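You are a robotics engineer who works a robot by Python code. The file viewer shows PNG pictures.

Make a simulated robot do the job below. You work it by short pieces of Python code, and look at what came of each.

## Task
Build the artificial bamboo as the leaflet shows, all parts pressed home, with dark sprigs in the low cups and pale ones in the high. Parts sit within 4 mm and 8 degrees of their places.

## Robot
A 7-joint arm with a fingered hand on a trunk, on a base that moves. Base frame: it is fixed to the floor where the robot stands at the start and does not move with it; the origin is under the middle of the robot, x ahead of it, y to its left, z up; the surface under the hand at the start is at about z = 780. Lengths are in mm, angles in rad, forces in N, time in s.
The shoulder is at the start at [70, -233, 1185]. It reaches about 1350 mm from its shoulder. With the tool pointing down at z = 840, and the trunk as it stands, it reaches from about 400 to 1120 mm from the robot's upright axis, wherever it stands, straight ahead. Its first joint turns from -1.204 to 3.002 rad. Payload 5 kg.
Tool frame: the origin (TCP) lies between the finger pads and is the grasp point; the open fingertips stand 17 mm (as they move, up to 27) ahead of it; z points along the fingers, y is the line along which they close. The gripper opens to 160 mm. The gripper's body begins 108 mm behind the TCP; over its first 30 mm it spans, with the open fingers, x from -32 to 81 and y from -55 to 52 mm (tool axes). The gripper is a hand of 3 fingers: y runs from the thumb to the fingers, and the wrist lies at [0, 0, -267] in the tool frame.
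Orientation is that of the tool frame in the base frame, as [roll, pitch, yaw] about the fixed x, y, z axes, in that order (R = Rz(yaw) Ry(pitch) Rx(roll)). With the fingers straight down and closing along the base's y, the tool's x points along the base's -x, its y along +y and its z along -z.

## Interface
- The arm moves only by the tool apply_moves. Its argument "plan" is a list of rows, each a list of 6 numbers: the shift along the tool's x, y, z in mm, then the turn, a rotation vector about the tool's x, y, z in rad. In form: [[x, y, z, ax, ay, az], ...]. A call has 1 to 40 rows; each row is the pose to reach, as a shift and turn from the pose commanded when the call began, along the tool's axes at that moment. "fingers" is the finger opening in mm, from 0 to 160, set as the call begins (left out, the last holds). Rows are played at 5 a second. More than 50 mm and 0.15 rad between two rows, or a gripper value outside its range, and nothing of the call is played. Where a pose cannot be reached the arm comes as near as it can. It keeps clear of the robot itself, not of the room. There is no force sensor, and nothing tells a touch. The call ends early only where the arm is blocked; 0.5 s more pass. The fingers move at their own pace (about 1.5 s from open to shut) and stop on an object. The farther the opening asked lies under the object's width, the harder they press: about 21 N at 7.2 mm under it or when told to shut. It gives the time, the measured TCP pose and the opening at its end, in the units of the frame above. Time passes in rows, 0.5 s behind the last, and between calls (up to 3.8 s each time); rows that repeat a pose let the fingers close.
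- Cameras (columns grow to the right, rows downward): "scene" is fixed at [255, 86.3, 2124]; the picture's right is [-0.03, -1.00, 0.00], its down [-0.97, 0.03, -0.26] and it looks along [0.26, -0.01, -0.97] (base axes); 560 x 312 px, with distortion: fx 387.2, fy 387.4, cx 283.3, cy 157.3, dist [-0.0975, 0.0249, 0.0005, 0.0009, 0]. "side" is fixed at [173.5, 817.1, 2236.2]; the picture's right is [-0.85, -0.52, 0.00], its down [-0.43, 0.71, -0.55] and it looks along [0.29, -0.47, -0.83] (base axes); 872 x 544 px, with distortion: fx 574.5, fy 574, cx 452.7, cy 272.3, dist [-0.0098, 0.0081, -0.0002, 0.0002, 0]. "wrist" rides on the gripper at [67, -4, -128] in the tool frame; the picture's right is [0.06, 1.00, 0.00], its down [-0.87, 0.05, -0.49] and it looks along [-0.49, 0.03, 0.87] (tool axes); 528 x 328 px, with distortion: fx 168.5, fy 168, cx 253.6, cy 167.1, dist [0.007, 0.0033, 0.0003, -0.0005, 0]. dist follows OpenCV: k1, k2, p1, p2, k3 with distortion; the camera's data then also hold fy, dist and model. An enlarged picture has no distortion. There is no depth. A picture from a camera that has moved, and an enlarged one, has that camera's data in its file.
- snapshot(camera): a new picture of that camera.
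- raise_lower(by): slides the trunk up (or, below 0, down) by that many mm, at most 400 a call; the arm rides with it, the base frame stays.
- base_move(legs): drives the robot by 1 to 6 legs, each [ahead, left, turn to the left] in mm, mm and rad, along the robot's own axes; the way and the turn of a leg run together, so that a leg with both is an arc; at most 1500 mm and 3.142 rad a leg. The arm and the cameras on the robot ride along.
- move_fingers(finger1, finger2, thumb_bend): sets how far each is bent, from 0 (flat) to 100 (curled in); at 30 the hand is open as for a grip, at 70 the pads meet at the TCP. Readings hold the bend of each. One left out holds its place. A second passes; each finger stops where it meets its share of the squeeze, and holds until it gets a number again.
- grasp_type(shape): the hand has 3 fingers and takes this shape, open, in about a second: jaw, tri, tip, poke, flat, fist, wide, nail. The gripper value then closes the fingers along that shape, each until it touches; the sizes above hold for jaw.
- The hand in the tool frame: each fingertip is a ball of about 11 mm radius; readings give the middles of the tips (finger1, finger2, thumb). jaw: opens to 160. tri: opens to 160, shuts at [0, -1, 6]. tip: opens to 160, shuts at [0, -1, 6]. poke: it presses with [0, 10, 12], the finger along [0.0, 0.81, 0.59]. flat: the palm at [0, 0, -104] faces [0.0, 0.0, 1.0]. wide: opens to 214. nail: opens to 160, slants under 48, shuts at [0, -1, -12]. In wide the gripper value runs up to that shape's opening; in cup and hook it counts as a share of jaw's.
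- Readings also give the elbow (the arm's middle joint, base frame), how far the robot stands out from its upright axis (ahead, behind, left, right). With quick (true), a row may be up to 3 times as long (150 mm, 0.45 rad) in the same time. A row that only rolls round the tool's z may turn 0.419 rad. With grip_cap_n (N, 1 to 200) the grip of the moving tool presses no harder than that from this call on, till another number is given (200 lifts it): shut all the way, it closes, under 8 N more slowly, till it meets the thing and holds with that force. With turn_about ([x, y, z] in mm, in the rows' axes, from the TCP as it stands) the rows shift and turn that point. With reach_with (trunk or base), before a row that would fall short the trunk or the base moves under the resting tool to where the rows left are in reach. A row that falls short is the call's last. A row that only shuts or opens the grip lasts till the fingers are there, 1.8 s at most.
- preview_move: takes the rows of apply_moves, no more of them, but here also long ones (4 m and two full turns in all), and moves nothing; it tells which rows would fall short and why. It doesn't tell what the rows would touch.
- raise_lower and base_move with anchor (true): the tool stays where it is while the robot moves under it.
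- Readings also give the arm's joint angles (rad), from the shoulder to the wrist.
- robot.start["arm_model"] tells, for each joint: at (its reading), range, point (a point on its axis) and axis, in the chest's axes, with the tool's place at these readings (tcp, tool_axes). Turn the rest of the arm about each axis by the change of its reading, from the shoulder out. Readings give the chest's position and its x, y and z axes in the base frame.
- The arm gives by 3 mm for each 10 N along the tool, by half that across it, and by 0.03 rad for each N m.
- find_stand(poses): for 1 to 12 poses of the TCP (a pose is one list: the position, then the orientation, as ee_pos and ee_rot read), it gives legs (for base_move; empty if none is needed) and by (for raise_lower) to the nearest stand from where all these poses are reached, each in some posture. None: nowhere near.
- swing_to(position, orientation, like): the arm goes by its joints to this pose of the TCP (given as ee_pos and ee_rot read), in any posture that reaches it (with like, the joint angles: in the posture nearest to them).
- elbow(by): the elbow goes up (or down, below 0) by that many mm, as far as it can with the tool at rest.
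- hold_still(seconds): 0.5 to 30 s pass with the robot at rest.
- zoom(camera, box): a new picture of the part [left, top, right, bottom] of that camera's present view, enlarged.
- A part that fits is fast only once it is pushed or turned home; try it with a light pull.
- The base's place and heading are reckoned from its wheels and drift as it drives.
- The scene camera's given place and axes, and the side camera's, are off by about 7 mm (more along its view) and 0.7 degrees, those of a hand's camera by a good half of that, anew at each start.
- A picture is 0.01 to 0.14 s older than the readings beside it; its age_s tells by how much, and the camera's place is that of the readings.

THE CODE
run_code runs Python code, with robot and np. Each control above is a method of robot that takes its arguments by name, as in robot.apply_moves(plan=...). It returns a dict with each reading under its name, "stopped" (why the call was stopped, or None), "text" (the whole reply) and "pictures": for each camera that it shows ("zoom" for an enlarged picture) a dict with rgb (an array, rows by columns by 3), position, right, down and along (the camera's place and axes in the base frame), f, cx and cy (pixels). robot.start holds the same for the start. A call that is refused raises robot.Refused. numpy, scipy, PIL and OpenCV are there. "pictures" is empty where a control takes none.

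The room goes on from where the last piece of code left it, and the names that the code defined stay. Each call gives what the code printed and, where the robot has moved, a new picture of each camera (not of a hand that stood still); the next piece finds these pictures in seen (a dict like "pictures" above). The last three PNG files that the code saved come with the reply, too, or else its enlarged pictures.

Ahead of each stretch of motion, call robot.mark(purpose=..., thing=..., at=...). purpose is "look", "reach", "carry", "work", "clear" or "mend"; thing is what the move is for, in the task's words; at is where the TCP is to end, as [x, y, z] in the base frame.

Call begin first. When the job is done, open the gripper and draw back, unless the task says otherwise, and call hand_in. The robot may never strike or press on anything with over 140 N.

Request:
begin()

```text
The code runs in /workdir/runs/start0.
t: 0.0
ee_pos: [520.4, -460.7, 1140.3]
ee_rot: [-3.141, -0.002, 3.141]
finger_gap: 159.8
shape: jaw
bend: [30.0, 30.0, 30.0]
fingertips: [[15.3, 91.0, 6.9], [-15.0, 89.2, 7.5], [0.3, -91.7, 4.5]]
joint angles: [-0.052, 2.281, 0.311, 2.19, -1.271, 0.686, 0.862]
elbow: [128.9, -649.7, 1558.5]
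trunk travel left (down, up): [-575.0, 365.0]
robot x, y, heading: [2.6, -3.6, 0.001]
stands out: [585.0, 280.0, 280.0, 761.0]
chest position: [1.7, -5.2, 1184.4]
chest axes: [[1.0, 0.0, -0.0022], [0.0, 1.0, 0.005], [0.0022, -0.005, 1.0]]
at 0 s; pictures: scene, wrist, side
```

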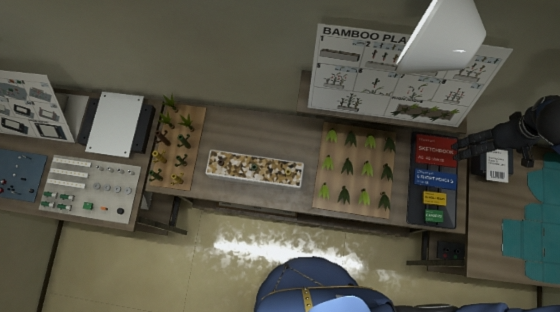

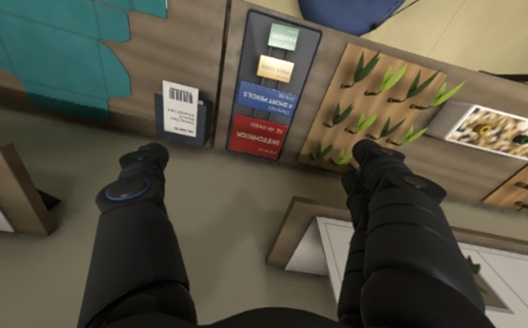

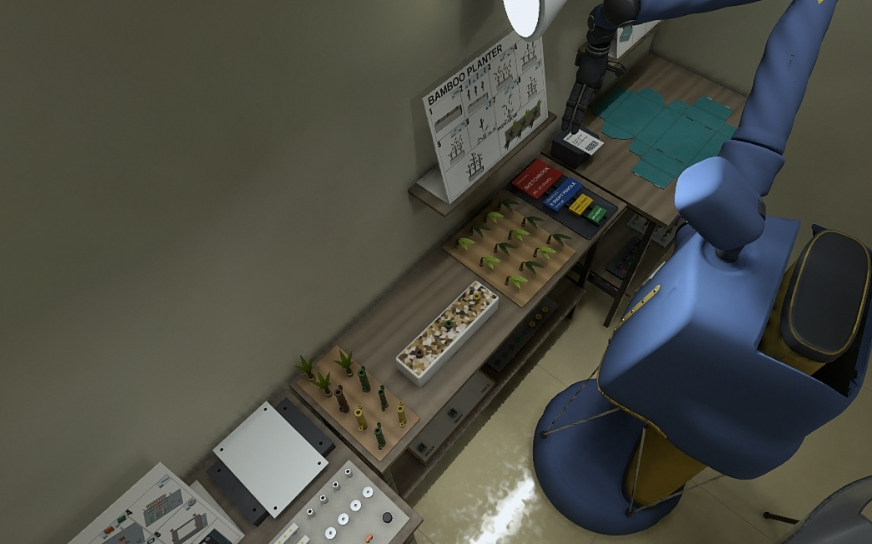

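```python
from PIL import Image
import cv2
def save(p,name,scale=1):
    im=Image.fromarray(p['rgb'])
    if scale!=1: im=im.resize((int(im.width*scale),int(im.height*scale)),Image.LANCZOS)
    im.save(name)
r=robot.zoom(camera='scene',box=[300,15,520,135]); p=r['pictures']['zoom']; print(p['rgb'].shape, {k:v for k,v in p.items() if k!='rgb'}); save(p,'a.png')
r=robot.zoom(camera='side',box=[410,20,570,210]); p=r['pictures']['zoom']; save(p,'b.png');print(p['rgb'].shape)
print(robot.start.keys()); print(robot.start['arm_model'])
```

```text
(312, 560, 3) {'position': array([ 255. ,   86.3, 2124. ]), 'right': array([-0.0337, -0.9994,  0.    ]), 'down': array([-0.9658,  0.0326, -0.2571]), 'along': array([ 0.2569, -0.0087, -0.9664]), 'f': 938.1, 'cx': -40.7, 'cy': 363.5, 'age_s': 0.094}
(545, 872, 3)
dict_keys(['stopped', 'text', 't', 'ee_pos', 'ee_rot', 'finger_gap', 'shape', 'bend', 'fingertips', 'joint angles', 'elbow', 'trunk travel left (down, up)', 'robot x, y, heading', 'stands out', 'chest position', 'chest axes', 'pictures', 'arm_model'])
{'at': [-0.05323, 2.28202, 0.31154, 2.18952, -1.27077, 0.68557, 0.86237], 'range': [[-1.15192, 2.96706], [-0.40143, 2.56563], [-2.56563, 2.56563], [0.03491, 2.51327], [-1.46608, 1.46608], [-2.00713, 2.00713], [-3.00197, 3.00197]], 'point': [[67.4, -139.3, 1.4], [67.4, -227.3, 1.8], [73.0, -354.4, 112.3], [122.3, -643.3, 376.9], [468.8, -407.1, 302.7], [514.3, -446.6, 230.3], [514.5, -447.1, 175.3]], 'axis': [[0.0, -1.0, 0.005], [-0.9987, 0.0003, 0.051], [0.0333, -0.7543, 0.6557], [-0.2693, 0.625, 0.7327], [0.5854, -0.4979, 0.6399], [0.651, 0.7591, -0.0048], [0.0035, -0.0093, -1.0]], 'slides': [False, False, False, False, False, False, False], 'tcp': [515.2, -449.1, -36.4], 'tool_axes': [[-1.0, 0.0004, -0.0035], [0.0005, 1.0, -0.0093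], [0.0035, -0.0093, -1.0]]}
at 0 s; pictures: a.png, b.png
```

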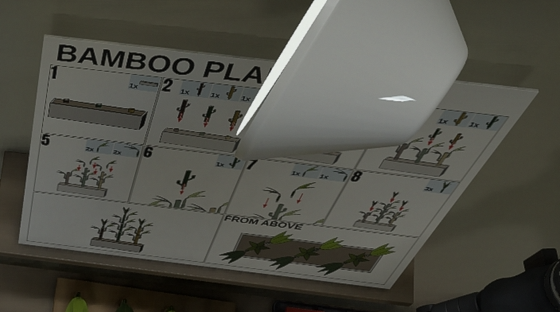

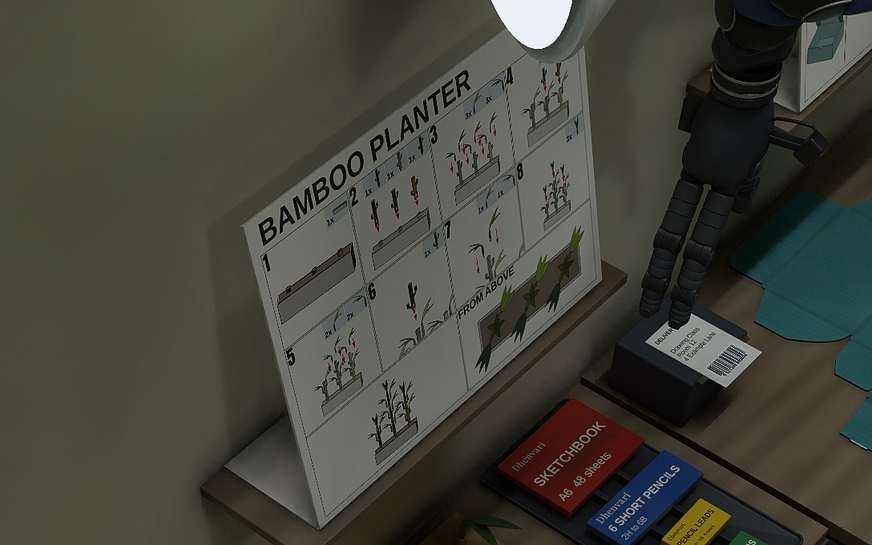

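```python
Z={}
for i,b in enumerate([[415,70,515,132],[470,35,570,97],[425,120,525,182],[470,85,570,147]]):
    r=robot.zoom(camera='side',box=b); p=r['pictures']['zoom']; Z[i]=p; print(p['f'],p['cx'],p['cy'],p['rgb'].shape)
for i in range(3): save(Z[i],f'z{i}.png')
```

```text
5006.5 328.9 1767.5 (545, 872, 3)
5002.3 -150.6 2072.0 (545, 872, 3)
5006.5 241.5 1330.7 (545, 872, 3)
5002.3 -150.6 1635.7 (545, 872, 3)
at 0 s; pictures: z0.png, z1.png, z2.png
```

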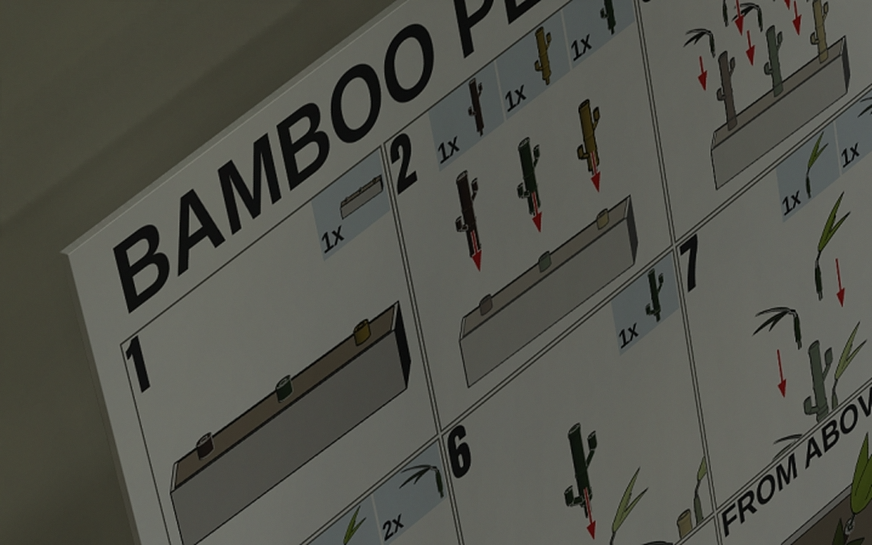

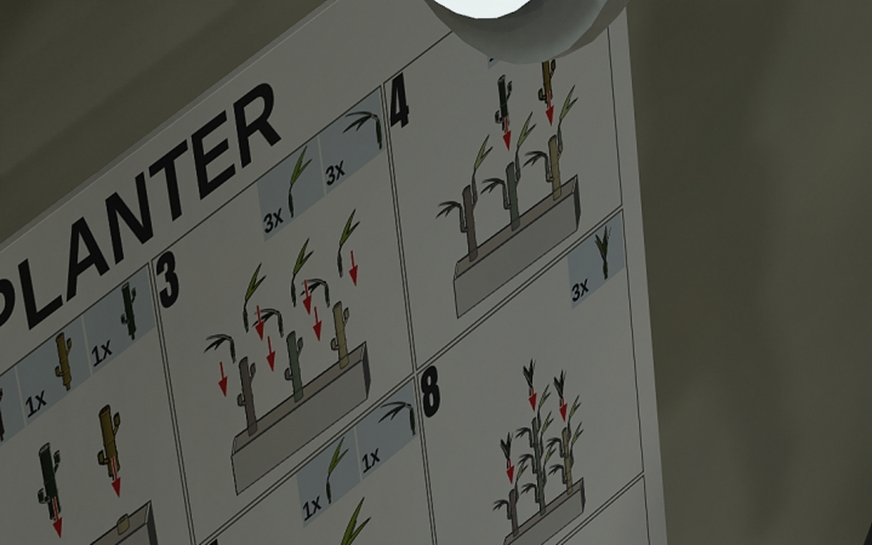

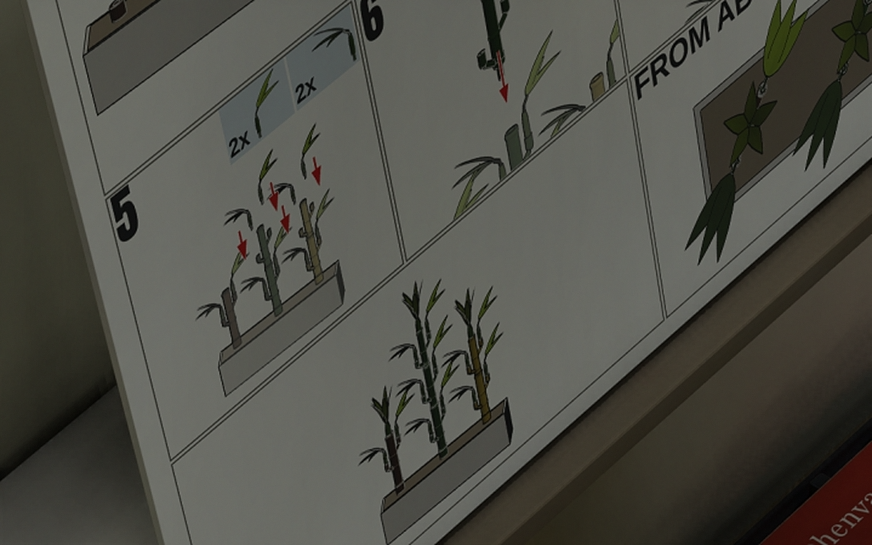

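```python
def ray(p,u,v):
    fx=p['f']; fy=p.get('fy',fx)
    if 'dist' in p and p['dist'] is not None:
        K=np.array([[fx,0,p['cx']],[0,fy,p['cy']],[0,0,1.]])
        x,y=cv2.undistortPoints(np.array([[[u,v]]],float),K,np.array(p['dist'],float))[0,0]
    else: x=(u-p['cx'])/fx; y=(v-p['cy'])/fy
    d=x*np.array(p['right'])+y*np.array(p['down'])+np.array(p['along'])
    return np.array(p['position'],float),d/np.linalg.norm(d)
def proj(p,P):
    P=np.atleast_2d(np.array(P,float))-np.array(p['position'])
    R=np.array([p['right'],p['down'],p['along']],float)
    c=P@R.T
    x=c[:,0]/c[:,2]; y=c[:,1]/c[:,2]
    if 'dist' in p and p['dist'] is not None:
        k1,k2,p1,p2,k3=p['dist']; r2=x*x+y*y; f=1+k1*r2+k2*r2*r2+k3*r2**3
        x,y=x*f+2*p1*x*y+p2*(r2+2*x*x), y*f+p1*(r2+2*y*y)+2*p2*x*y
    return np.stack([p['f']*x+p['cx'],p.get('fy',p['f'])*y+p['cy']],1)
def atz(p,u,v,z):
    o,d=ray(p,u,v); return o+d*(z-o[2])/d[2]
def tri(rays):
    A=np.zeros((3,3));b=np.zeros(3)
    for o,d in rays:
        M=np.eye(3)-np.outer(d,d);A+=M;b+=M@o
    P=np.linalg.solve(A,b)
    return P,[float(np.linalg.norm(np.cross(P-o,d))) for o,d in rays]
S0=robot.start['pictures']
print({k:v for k,v in S0['side'].items() if k!='rgb'})
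ps=robot.zoom(camera='side',box=[410,20,570,210])['pictures']['zoom']
pc=robot.zoom(camera='scene',box=[300,15,520,135])['pictures']['zoom']
TL,e1=tri([ray(ps,244,226),ray(pc,45,35)]);BL,e2=tri([ray(ps,319,530),ray(pc,19,243)]);BR,e3=tri([ray(ps,602,281),ray(pc,390,289)])
print(TL,BL,BR,e1,e2,e3)
ZZ=[]
for x0 in (415,490):
  for y0 in (25,75,125,165):
    ZZ.append(robot.zoom(camera='side',box=[x0,y0,x0+100,y0+62])['pictures']['zoom'])
def rect(ZZ,TL,BL,BR,s=4):
    ex=BR-BL; ey=BL-TL; W=int(np.linalg.norm(ex)*s);H=int(np.linalg.norm(ey)*s)
    uu,vv=np.meshgrid(np.linspace(-.02,1.02,W),np.linspace(-.02,1.02,H))
    P=TL+uu.reshape(-1,1)*ex+vv.reshape(-1,1)*ey
    out=np.zeros((H,W,3),np.uint8)
    for p in ZZ:
        q=proj(p,P).astype(np.float32).reshape(H,W,2)
        h,w=p['rgb'].shape[:2]
        m=(q[...,0]>1)&(q[...,0]<w-2)&(q[...,1]>1)&(q[...,1]<h-2)
        im=cv2.remap(p['rgb'],q[...,0],q[...,1],cv2.INTER_CUBIC)
        out[m]=im[m]
    return out
L=rect(ZZ,TL,BL,BR,3.5); L2=np.clip(L.astype(float)*2.1,0,255).astype(np.uint8)
Image.fromarray(L2).save('leaf.png'); print(L.shape)
```

```text
{'position': array([ 173.5,  817.1, 2236.2]), 'right': array([-0.8542, -0.52  ,  0.    ]), 'down': array([-0.433 ,  0.7112, -0.5538]), 'along': array([ 0.288 , -0.473 , -0.8327]), 'f': 574.5, 'cx': 452.7, 'cy': 272.3, 'fy': 574.0, 'dist': array([-0.0098,  0.0081, -0.0002,  0.0002,  0.    ]), 'model': 'radial', 'age_s': 0.056}
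[ 745.42290962   -5.14102417 1406.68347741] [ 674.31978017    3.03193866 1105.74416572] [ 600.70154052 -417.37427864 1111.15655002] [4.847088318341398, 4.847088318341537] [5.623409121125687, 5.623409121125976] [4.840857212748296, 4.840857212748031]
(1082, 1493, 3)
at 0 s; pictures: leaf.png
```

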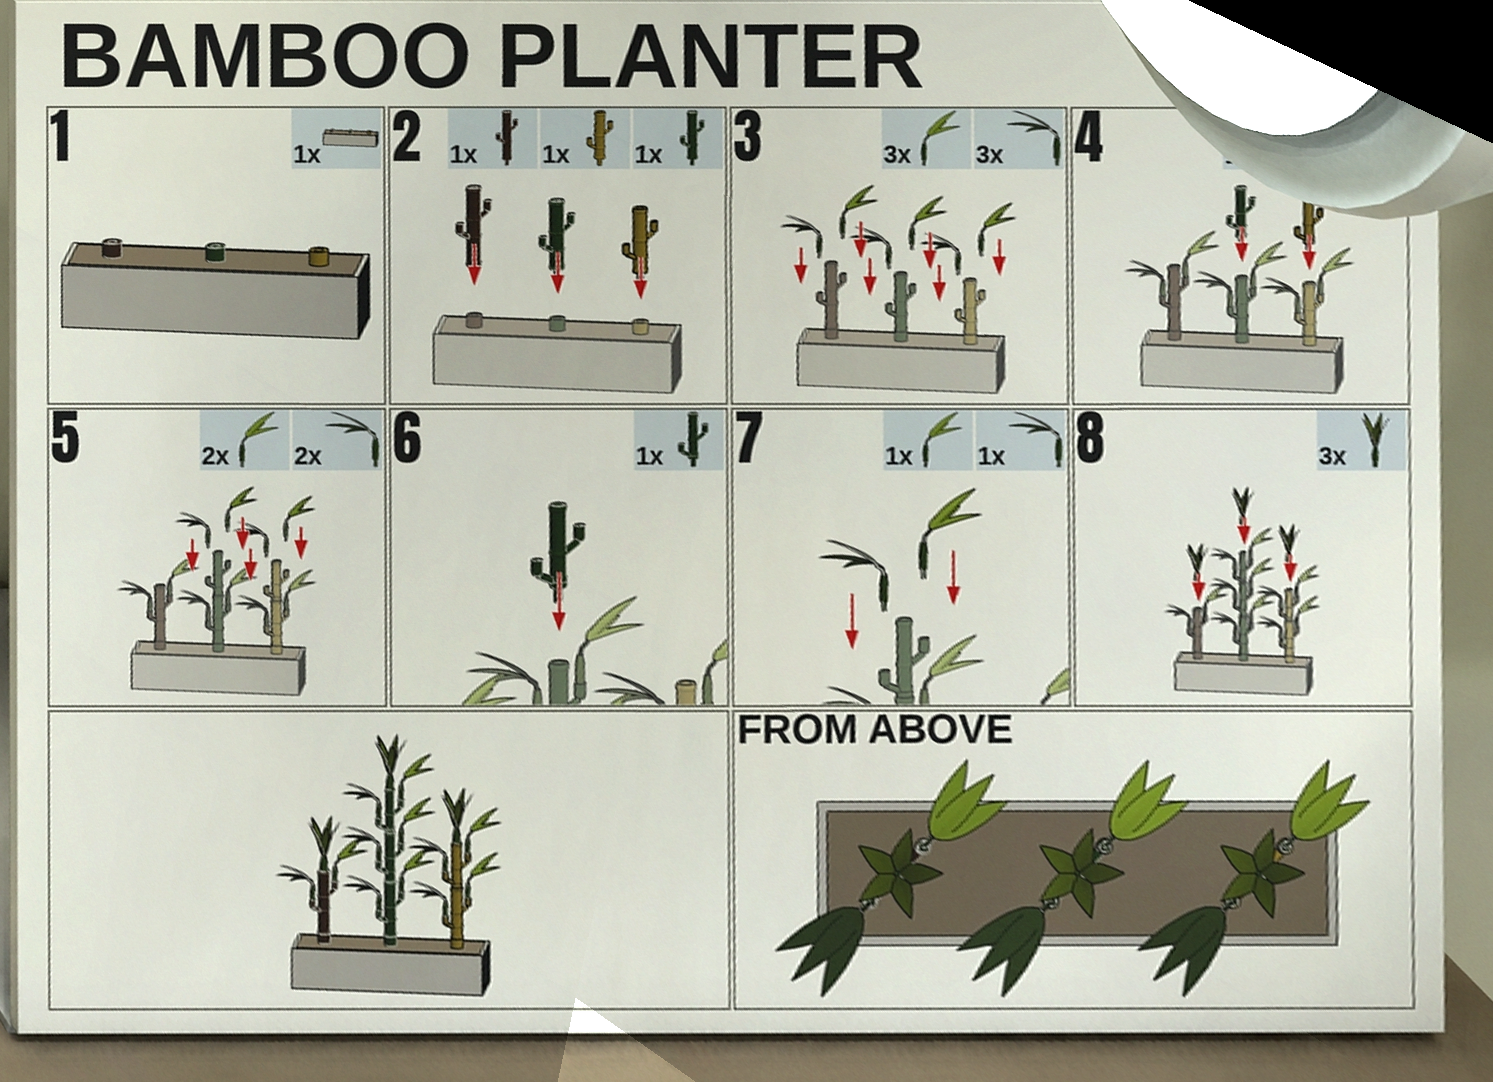

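```python
def zoom(cam,box): return robot.zoom(camera=cam,box=box)['pictures']['zoom']
def bright(p,name,g=1.8,scale=1.5):
    a=p['rgb'] if isinstance(p,dict) else p
    a=(255*np.clip((a/255.)*g,0,1)**0.9).astype(np.uint8)
    im=Image.fromarray(a); im=im.resize((int(im.width*scale),int(im.height*scale)),Image.LANCZOS); im.save(name)
sA=zoom('side',[280,335,440,470]); bright(sA,'a.png')
sB=zoom('side',[380,270,520,390]); bright(sB,'b.png')
sC=zoom('side',[435,185,595,310]); bright(sC,'c.png')
```

```text
at 0 s; pictures: a.png, b.png, c.png
```

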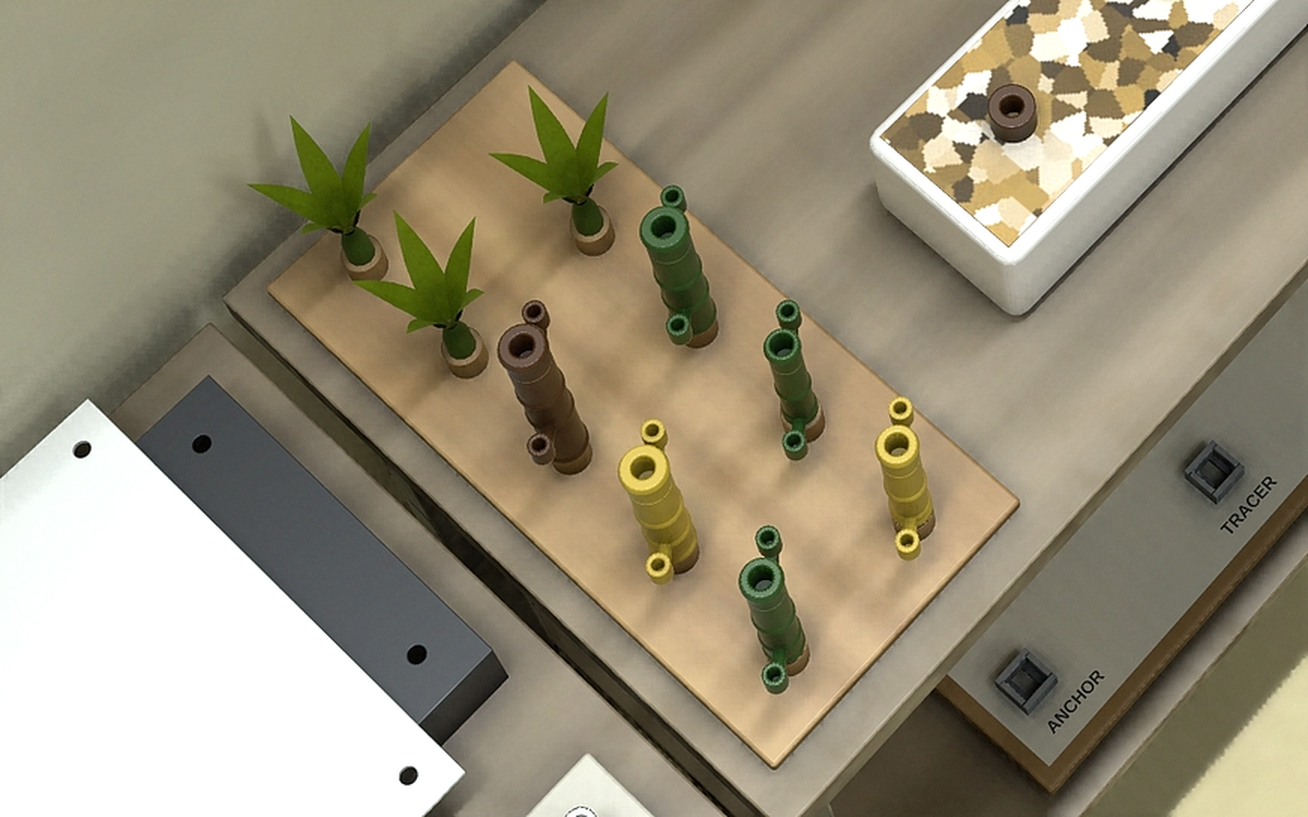

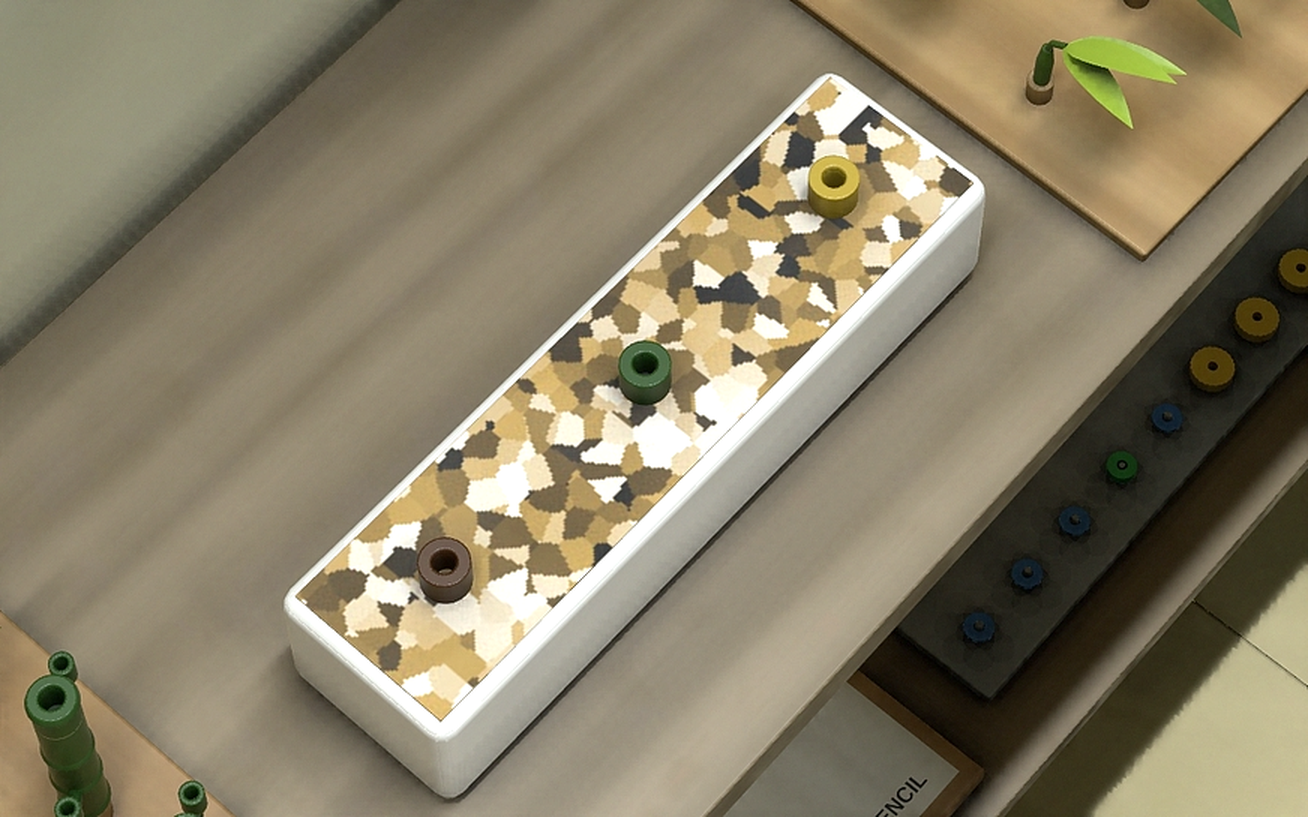

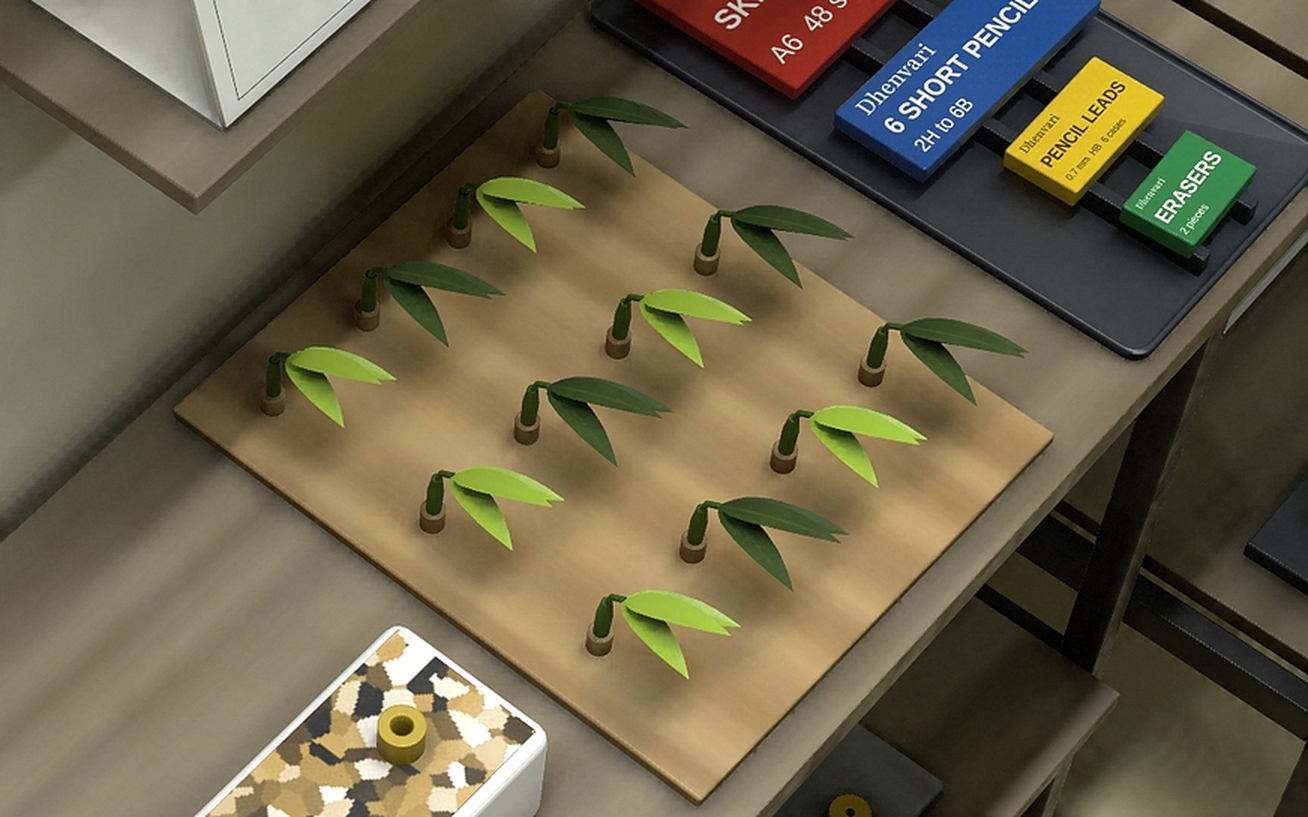

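```python
cA=zoom('scene',[130,85,230,200]); bright(cA,'a.png',1.8,2.2)
cB=zoom('scene',[200,140,310,200]); bright(cB,'b.png',1.5,2.2)
cC=zoom('scene',[300,115,410,225]); bright(cC,'c.png',1.8,2.2)
```

```text
at 0 s; pictures: a.png, b.png, c.png
```

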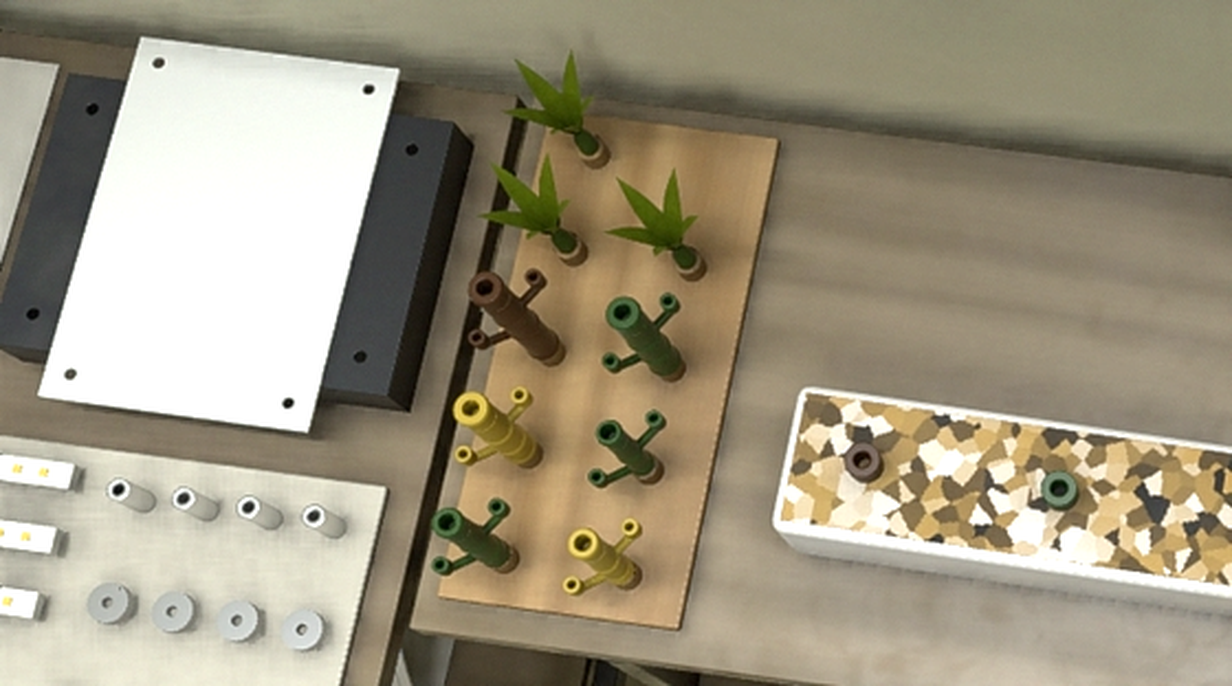

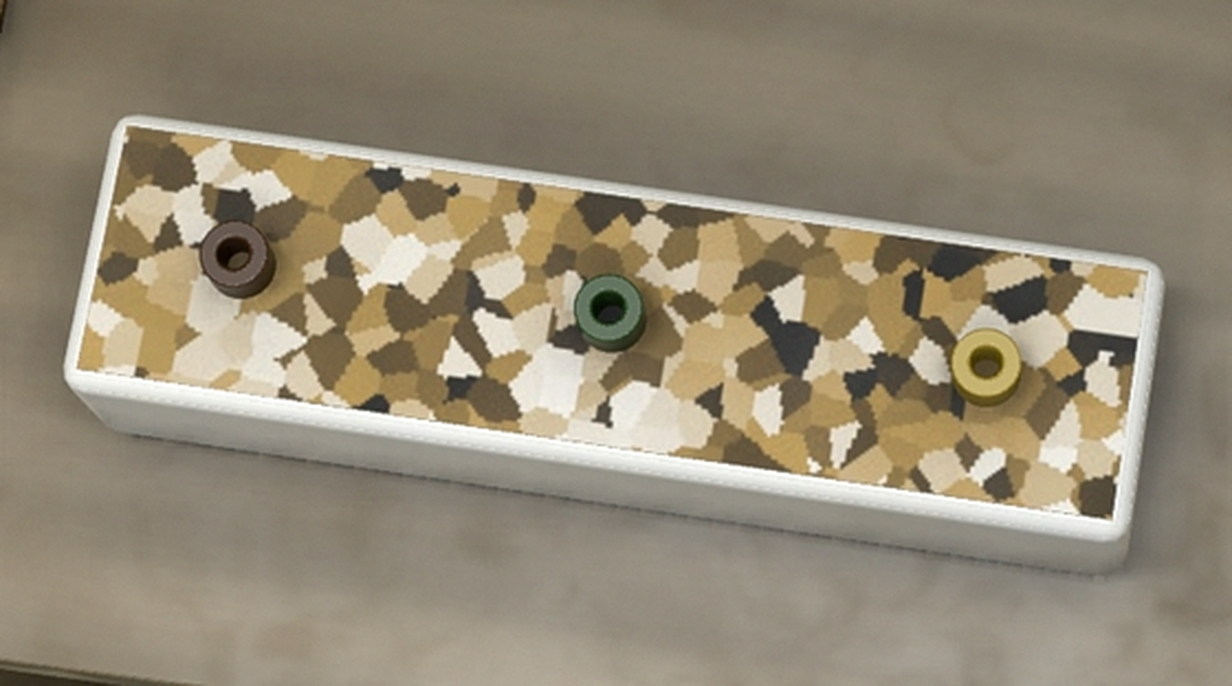

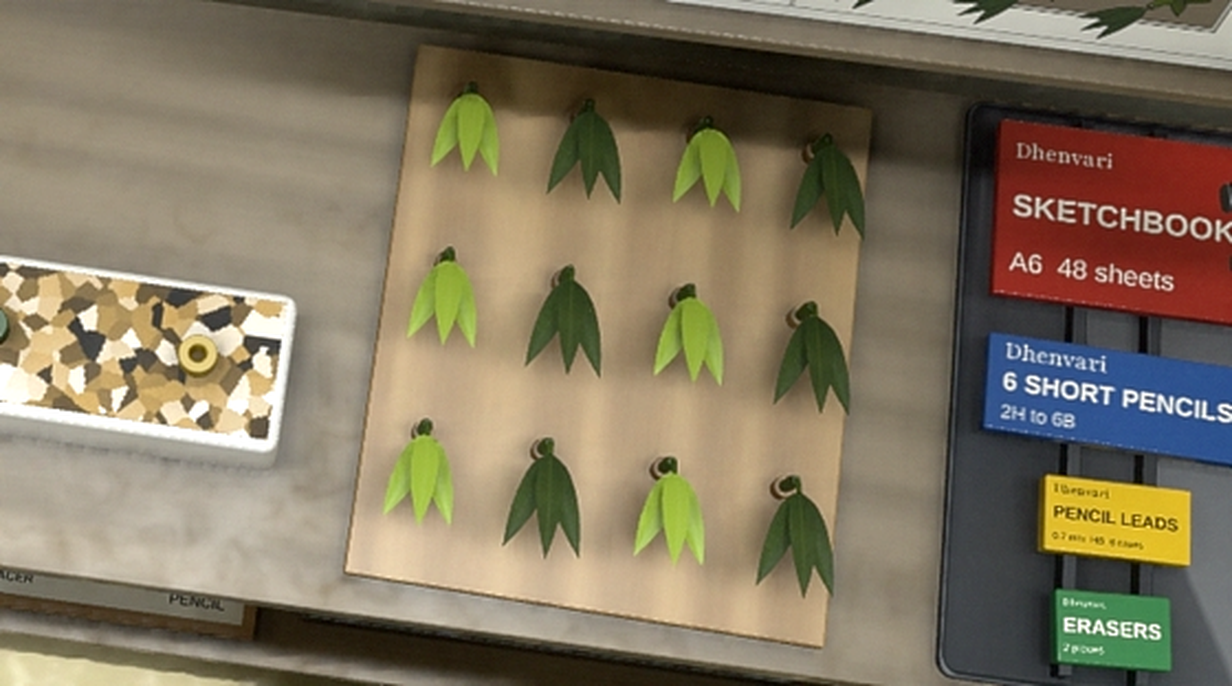

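```python
s1=zoom('side',[325,355,415,455]); bright(s1,'a.png',1.8,1.6)
s2=zoom('side',[290,345,365,400]); bright(s2,'b.png',2.0,1.5)
s3=zoom('side',[475,240,545,292]); bright(s3,'c.png',2.0,1.5)
print(s1['f'],s2['f'],s3['f'])
```

```text
3118.6 5679.7 6017.0
at 0 s; pictures: a.png, b.png, c.png
```

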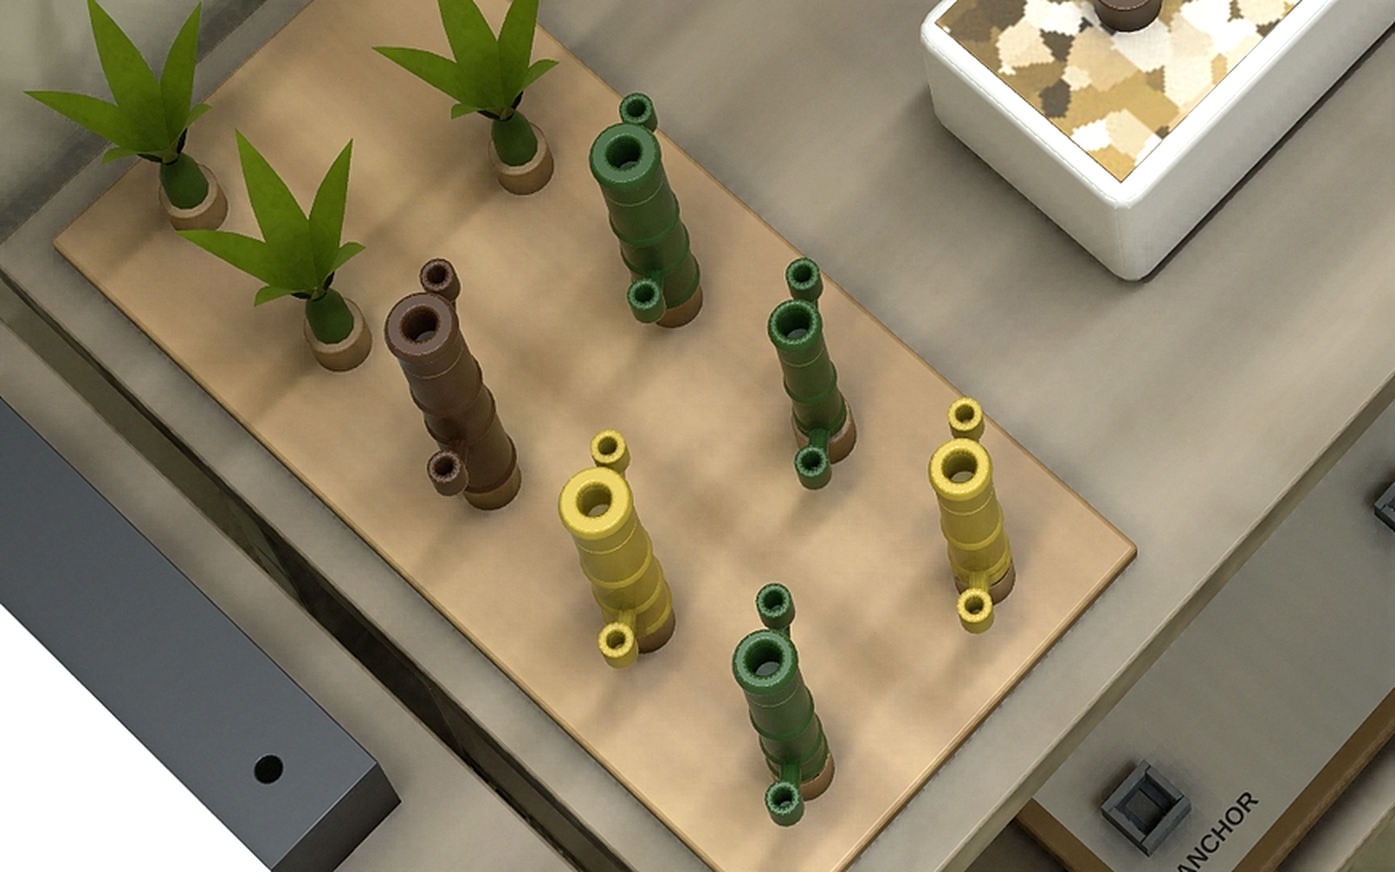

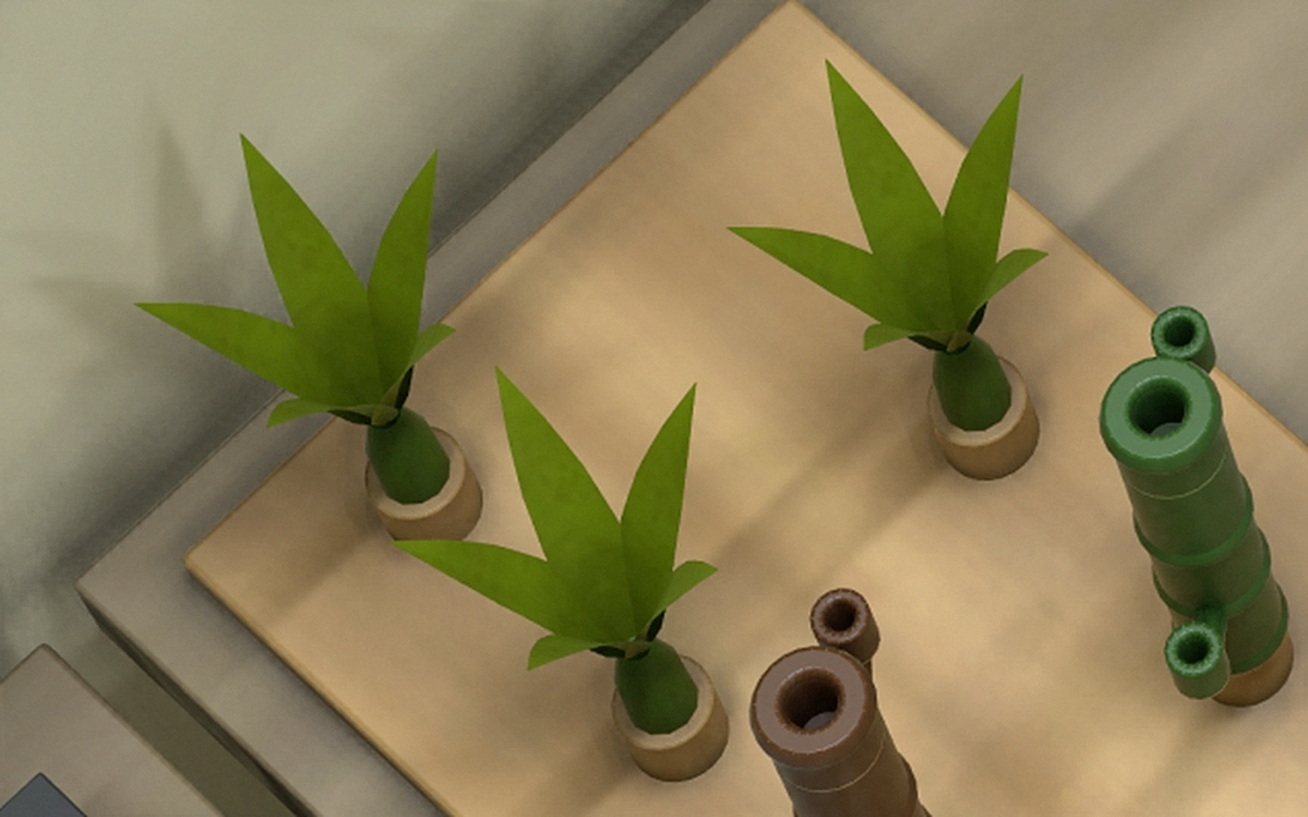

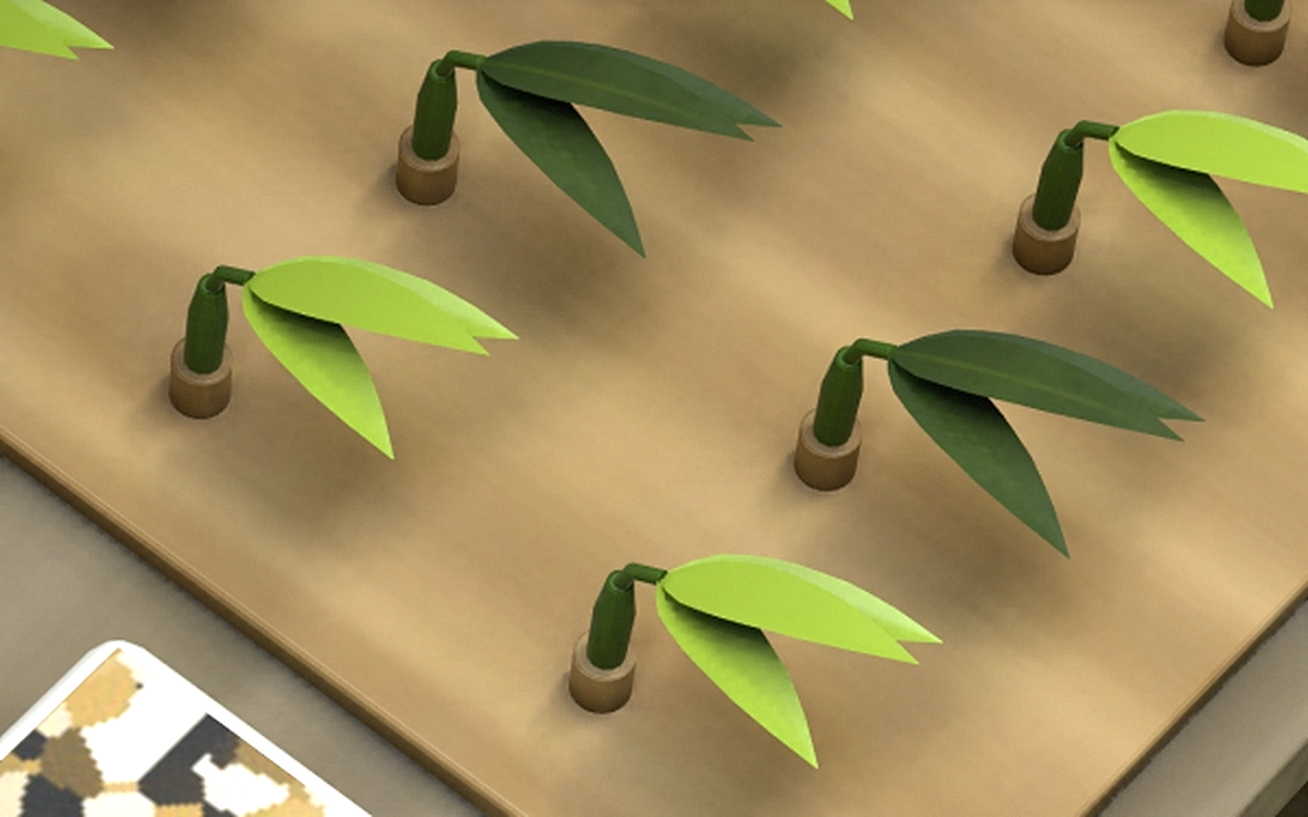

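```python
c1=zoom('scene',[135,130,215,195]); bright(c1,'a.png',1.8,2.5)
c2=zoom('scene',[145,88,215,135]); bright(c2,'b.png',2.0,2.5)
c3=zoom('scene',[312,150,382,212]); bright(c3,'c.png',2.0,2.5)
print(c1['f'],c2['f'],c3['f'])
```

```text
1829.1 2512.2 1935.4
at 0 s; pictures: a.png, b.png, c.png
```

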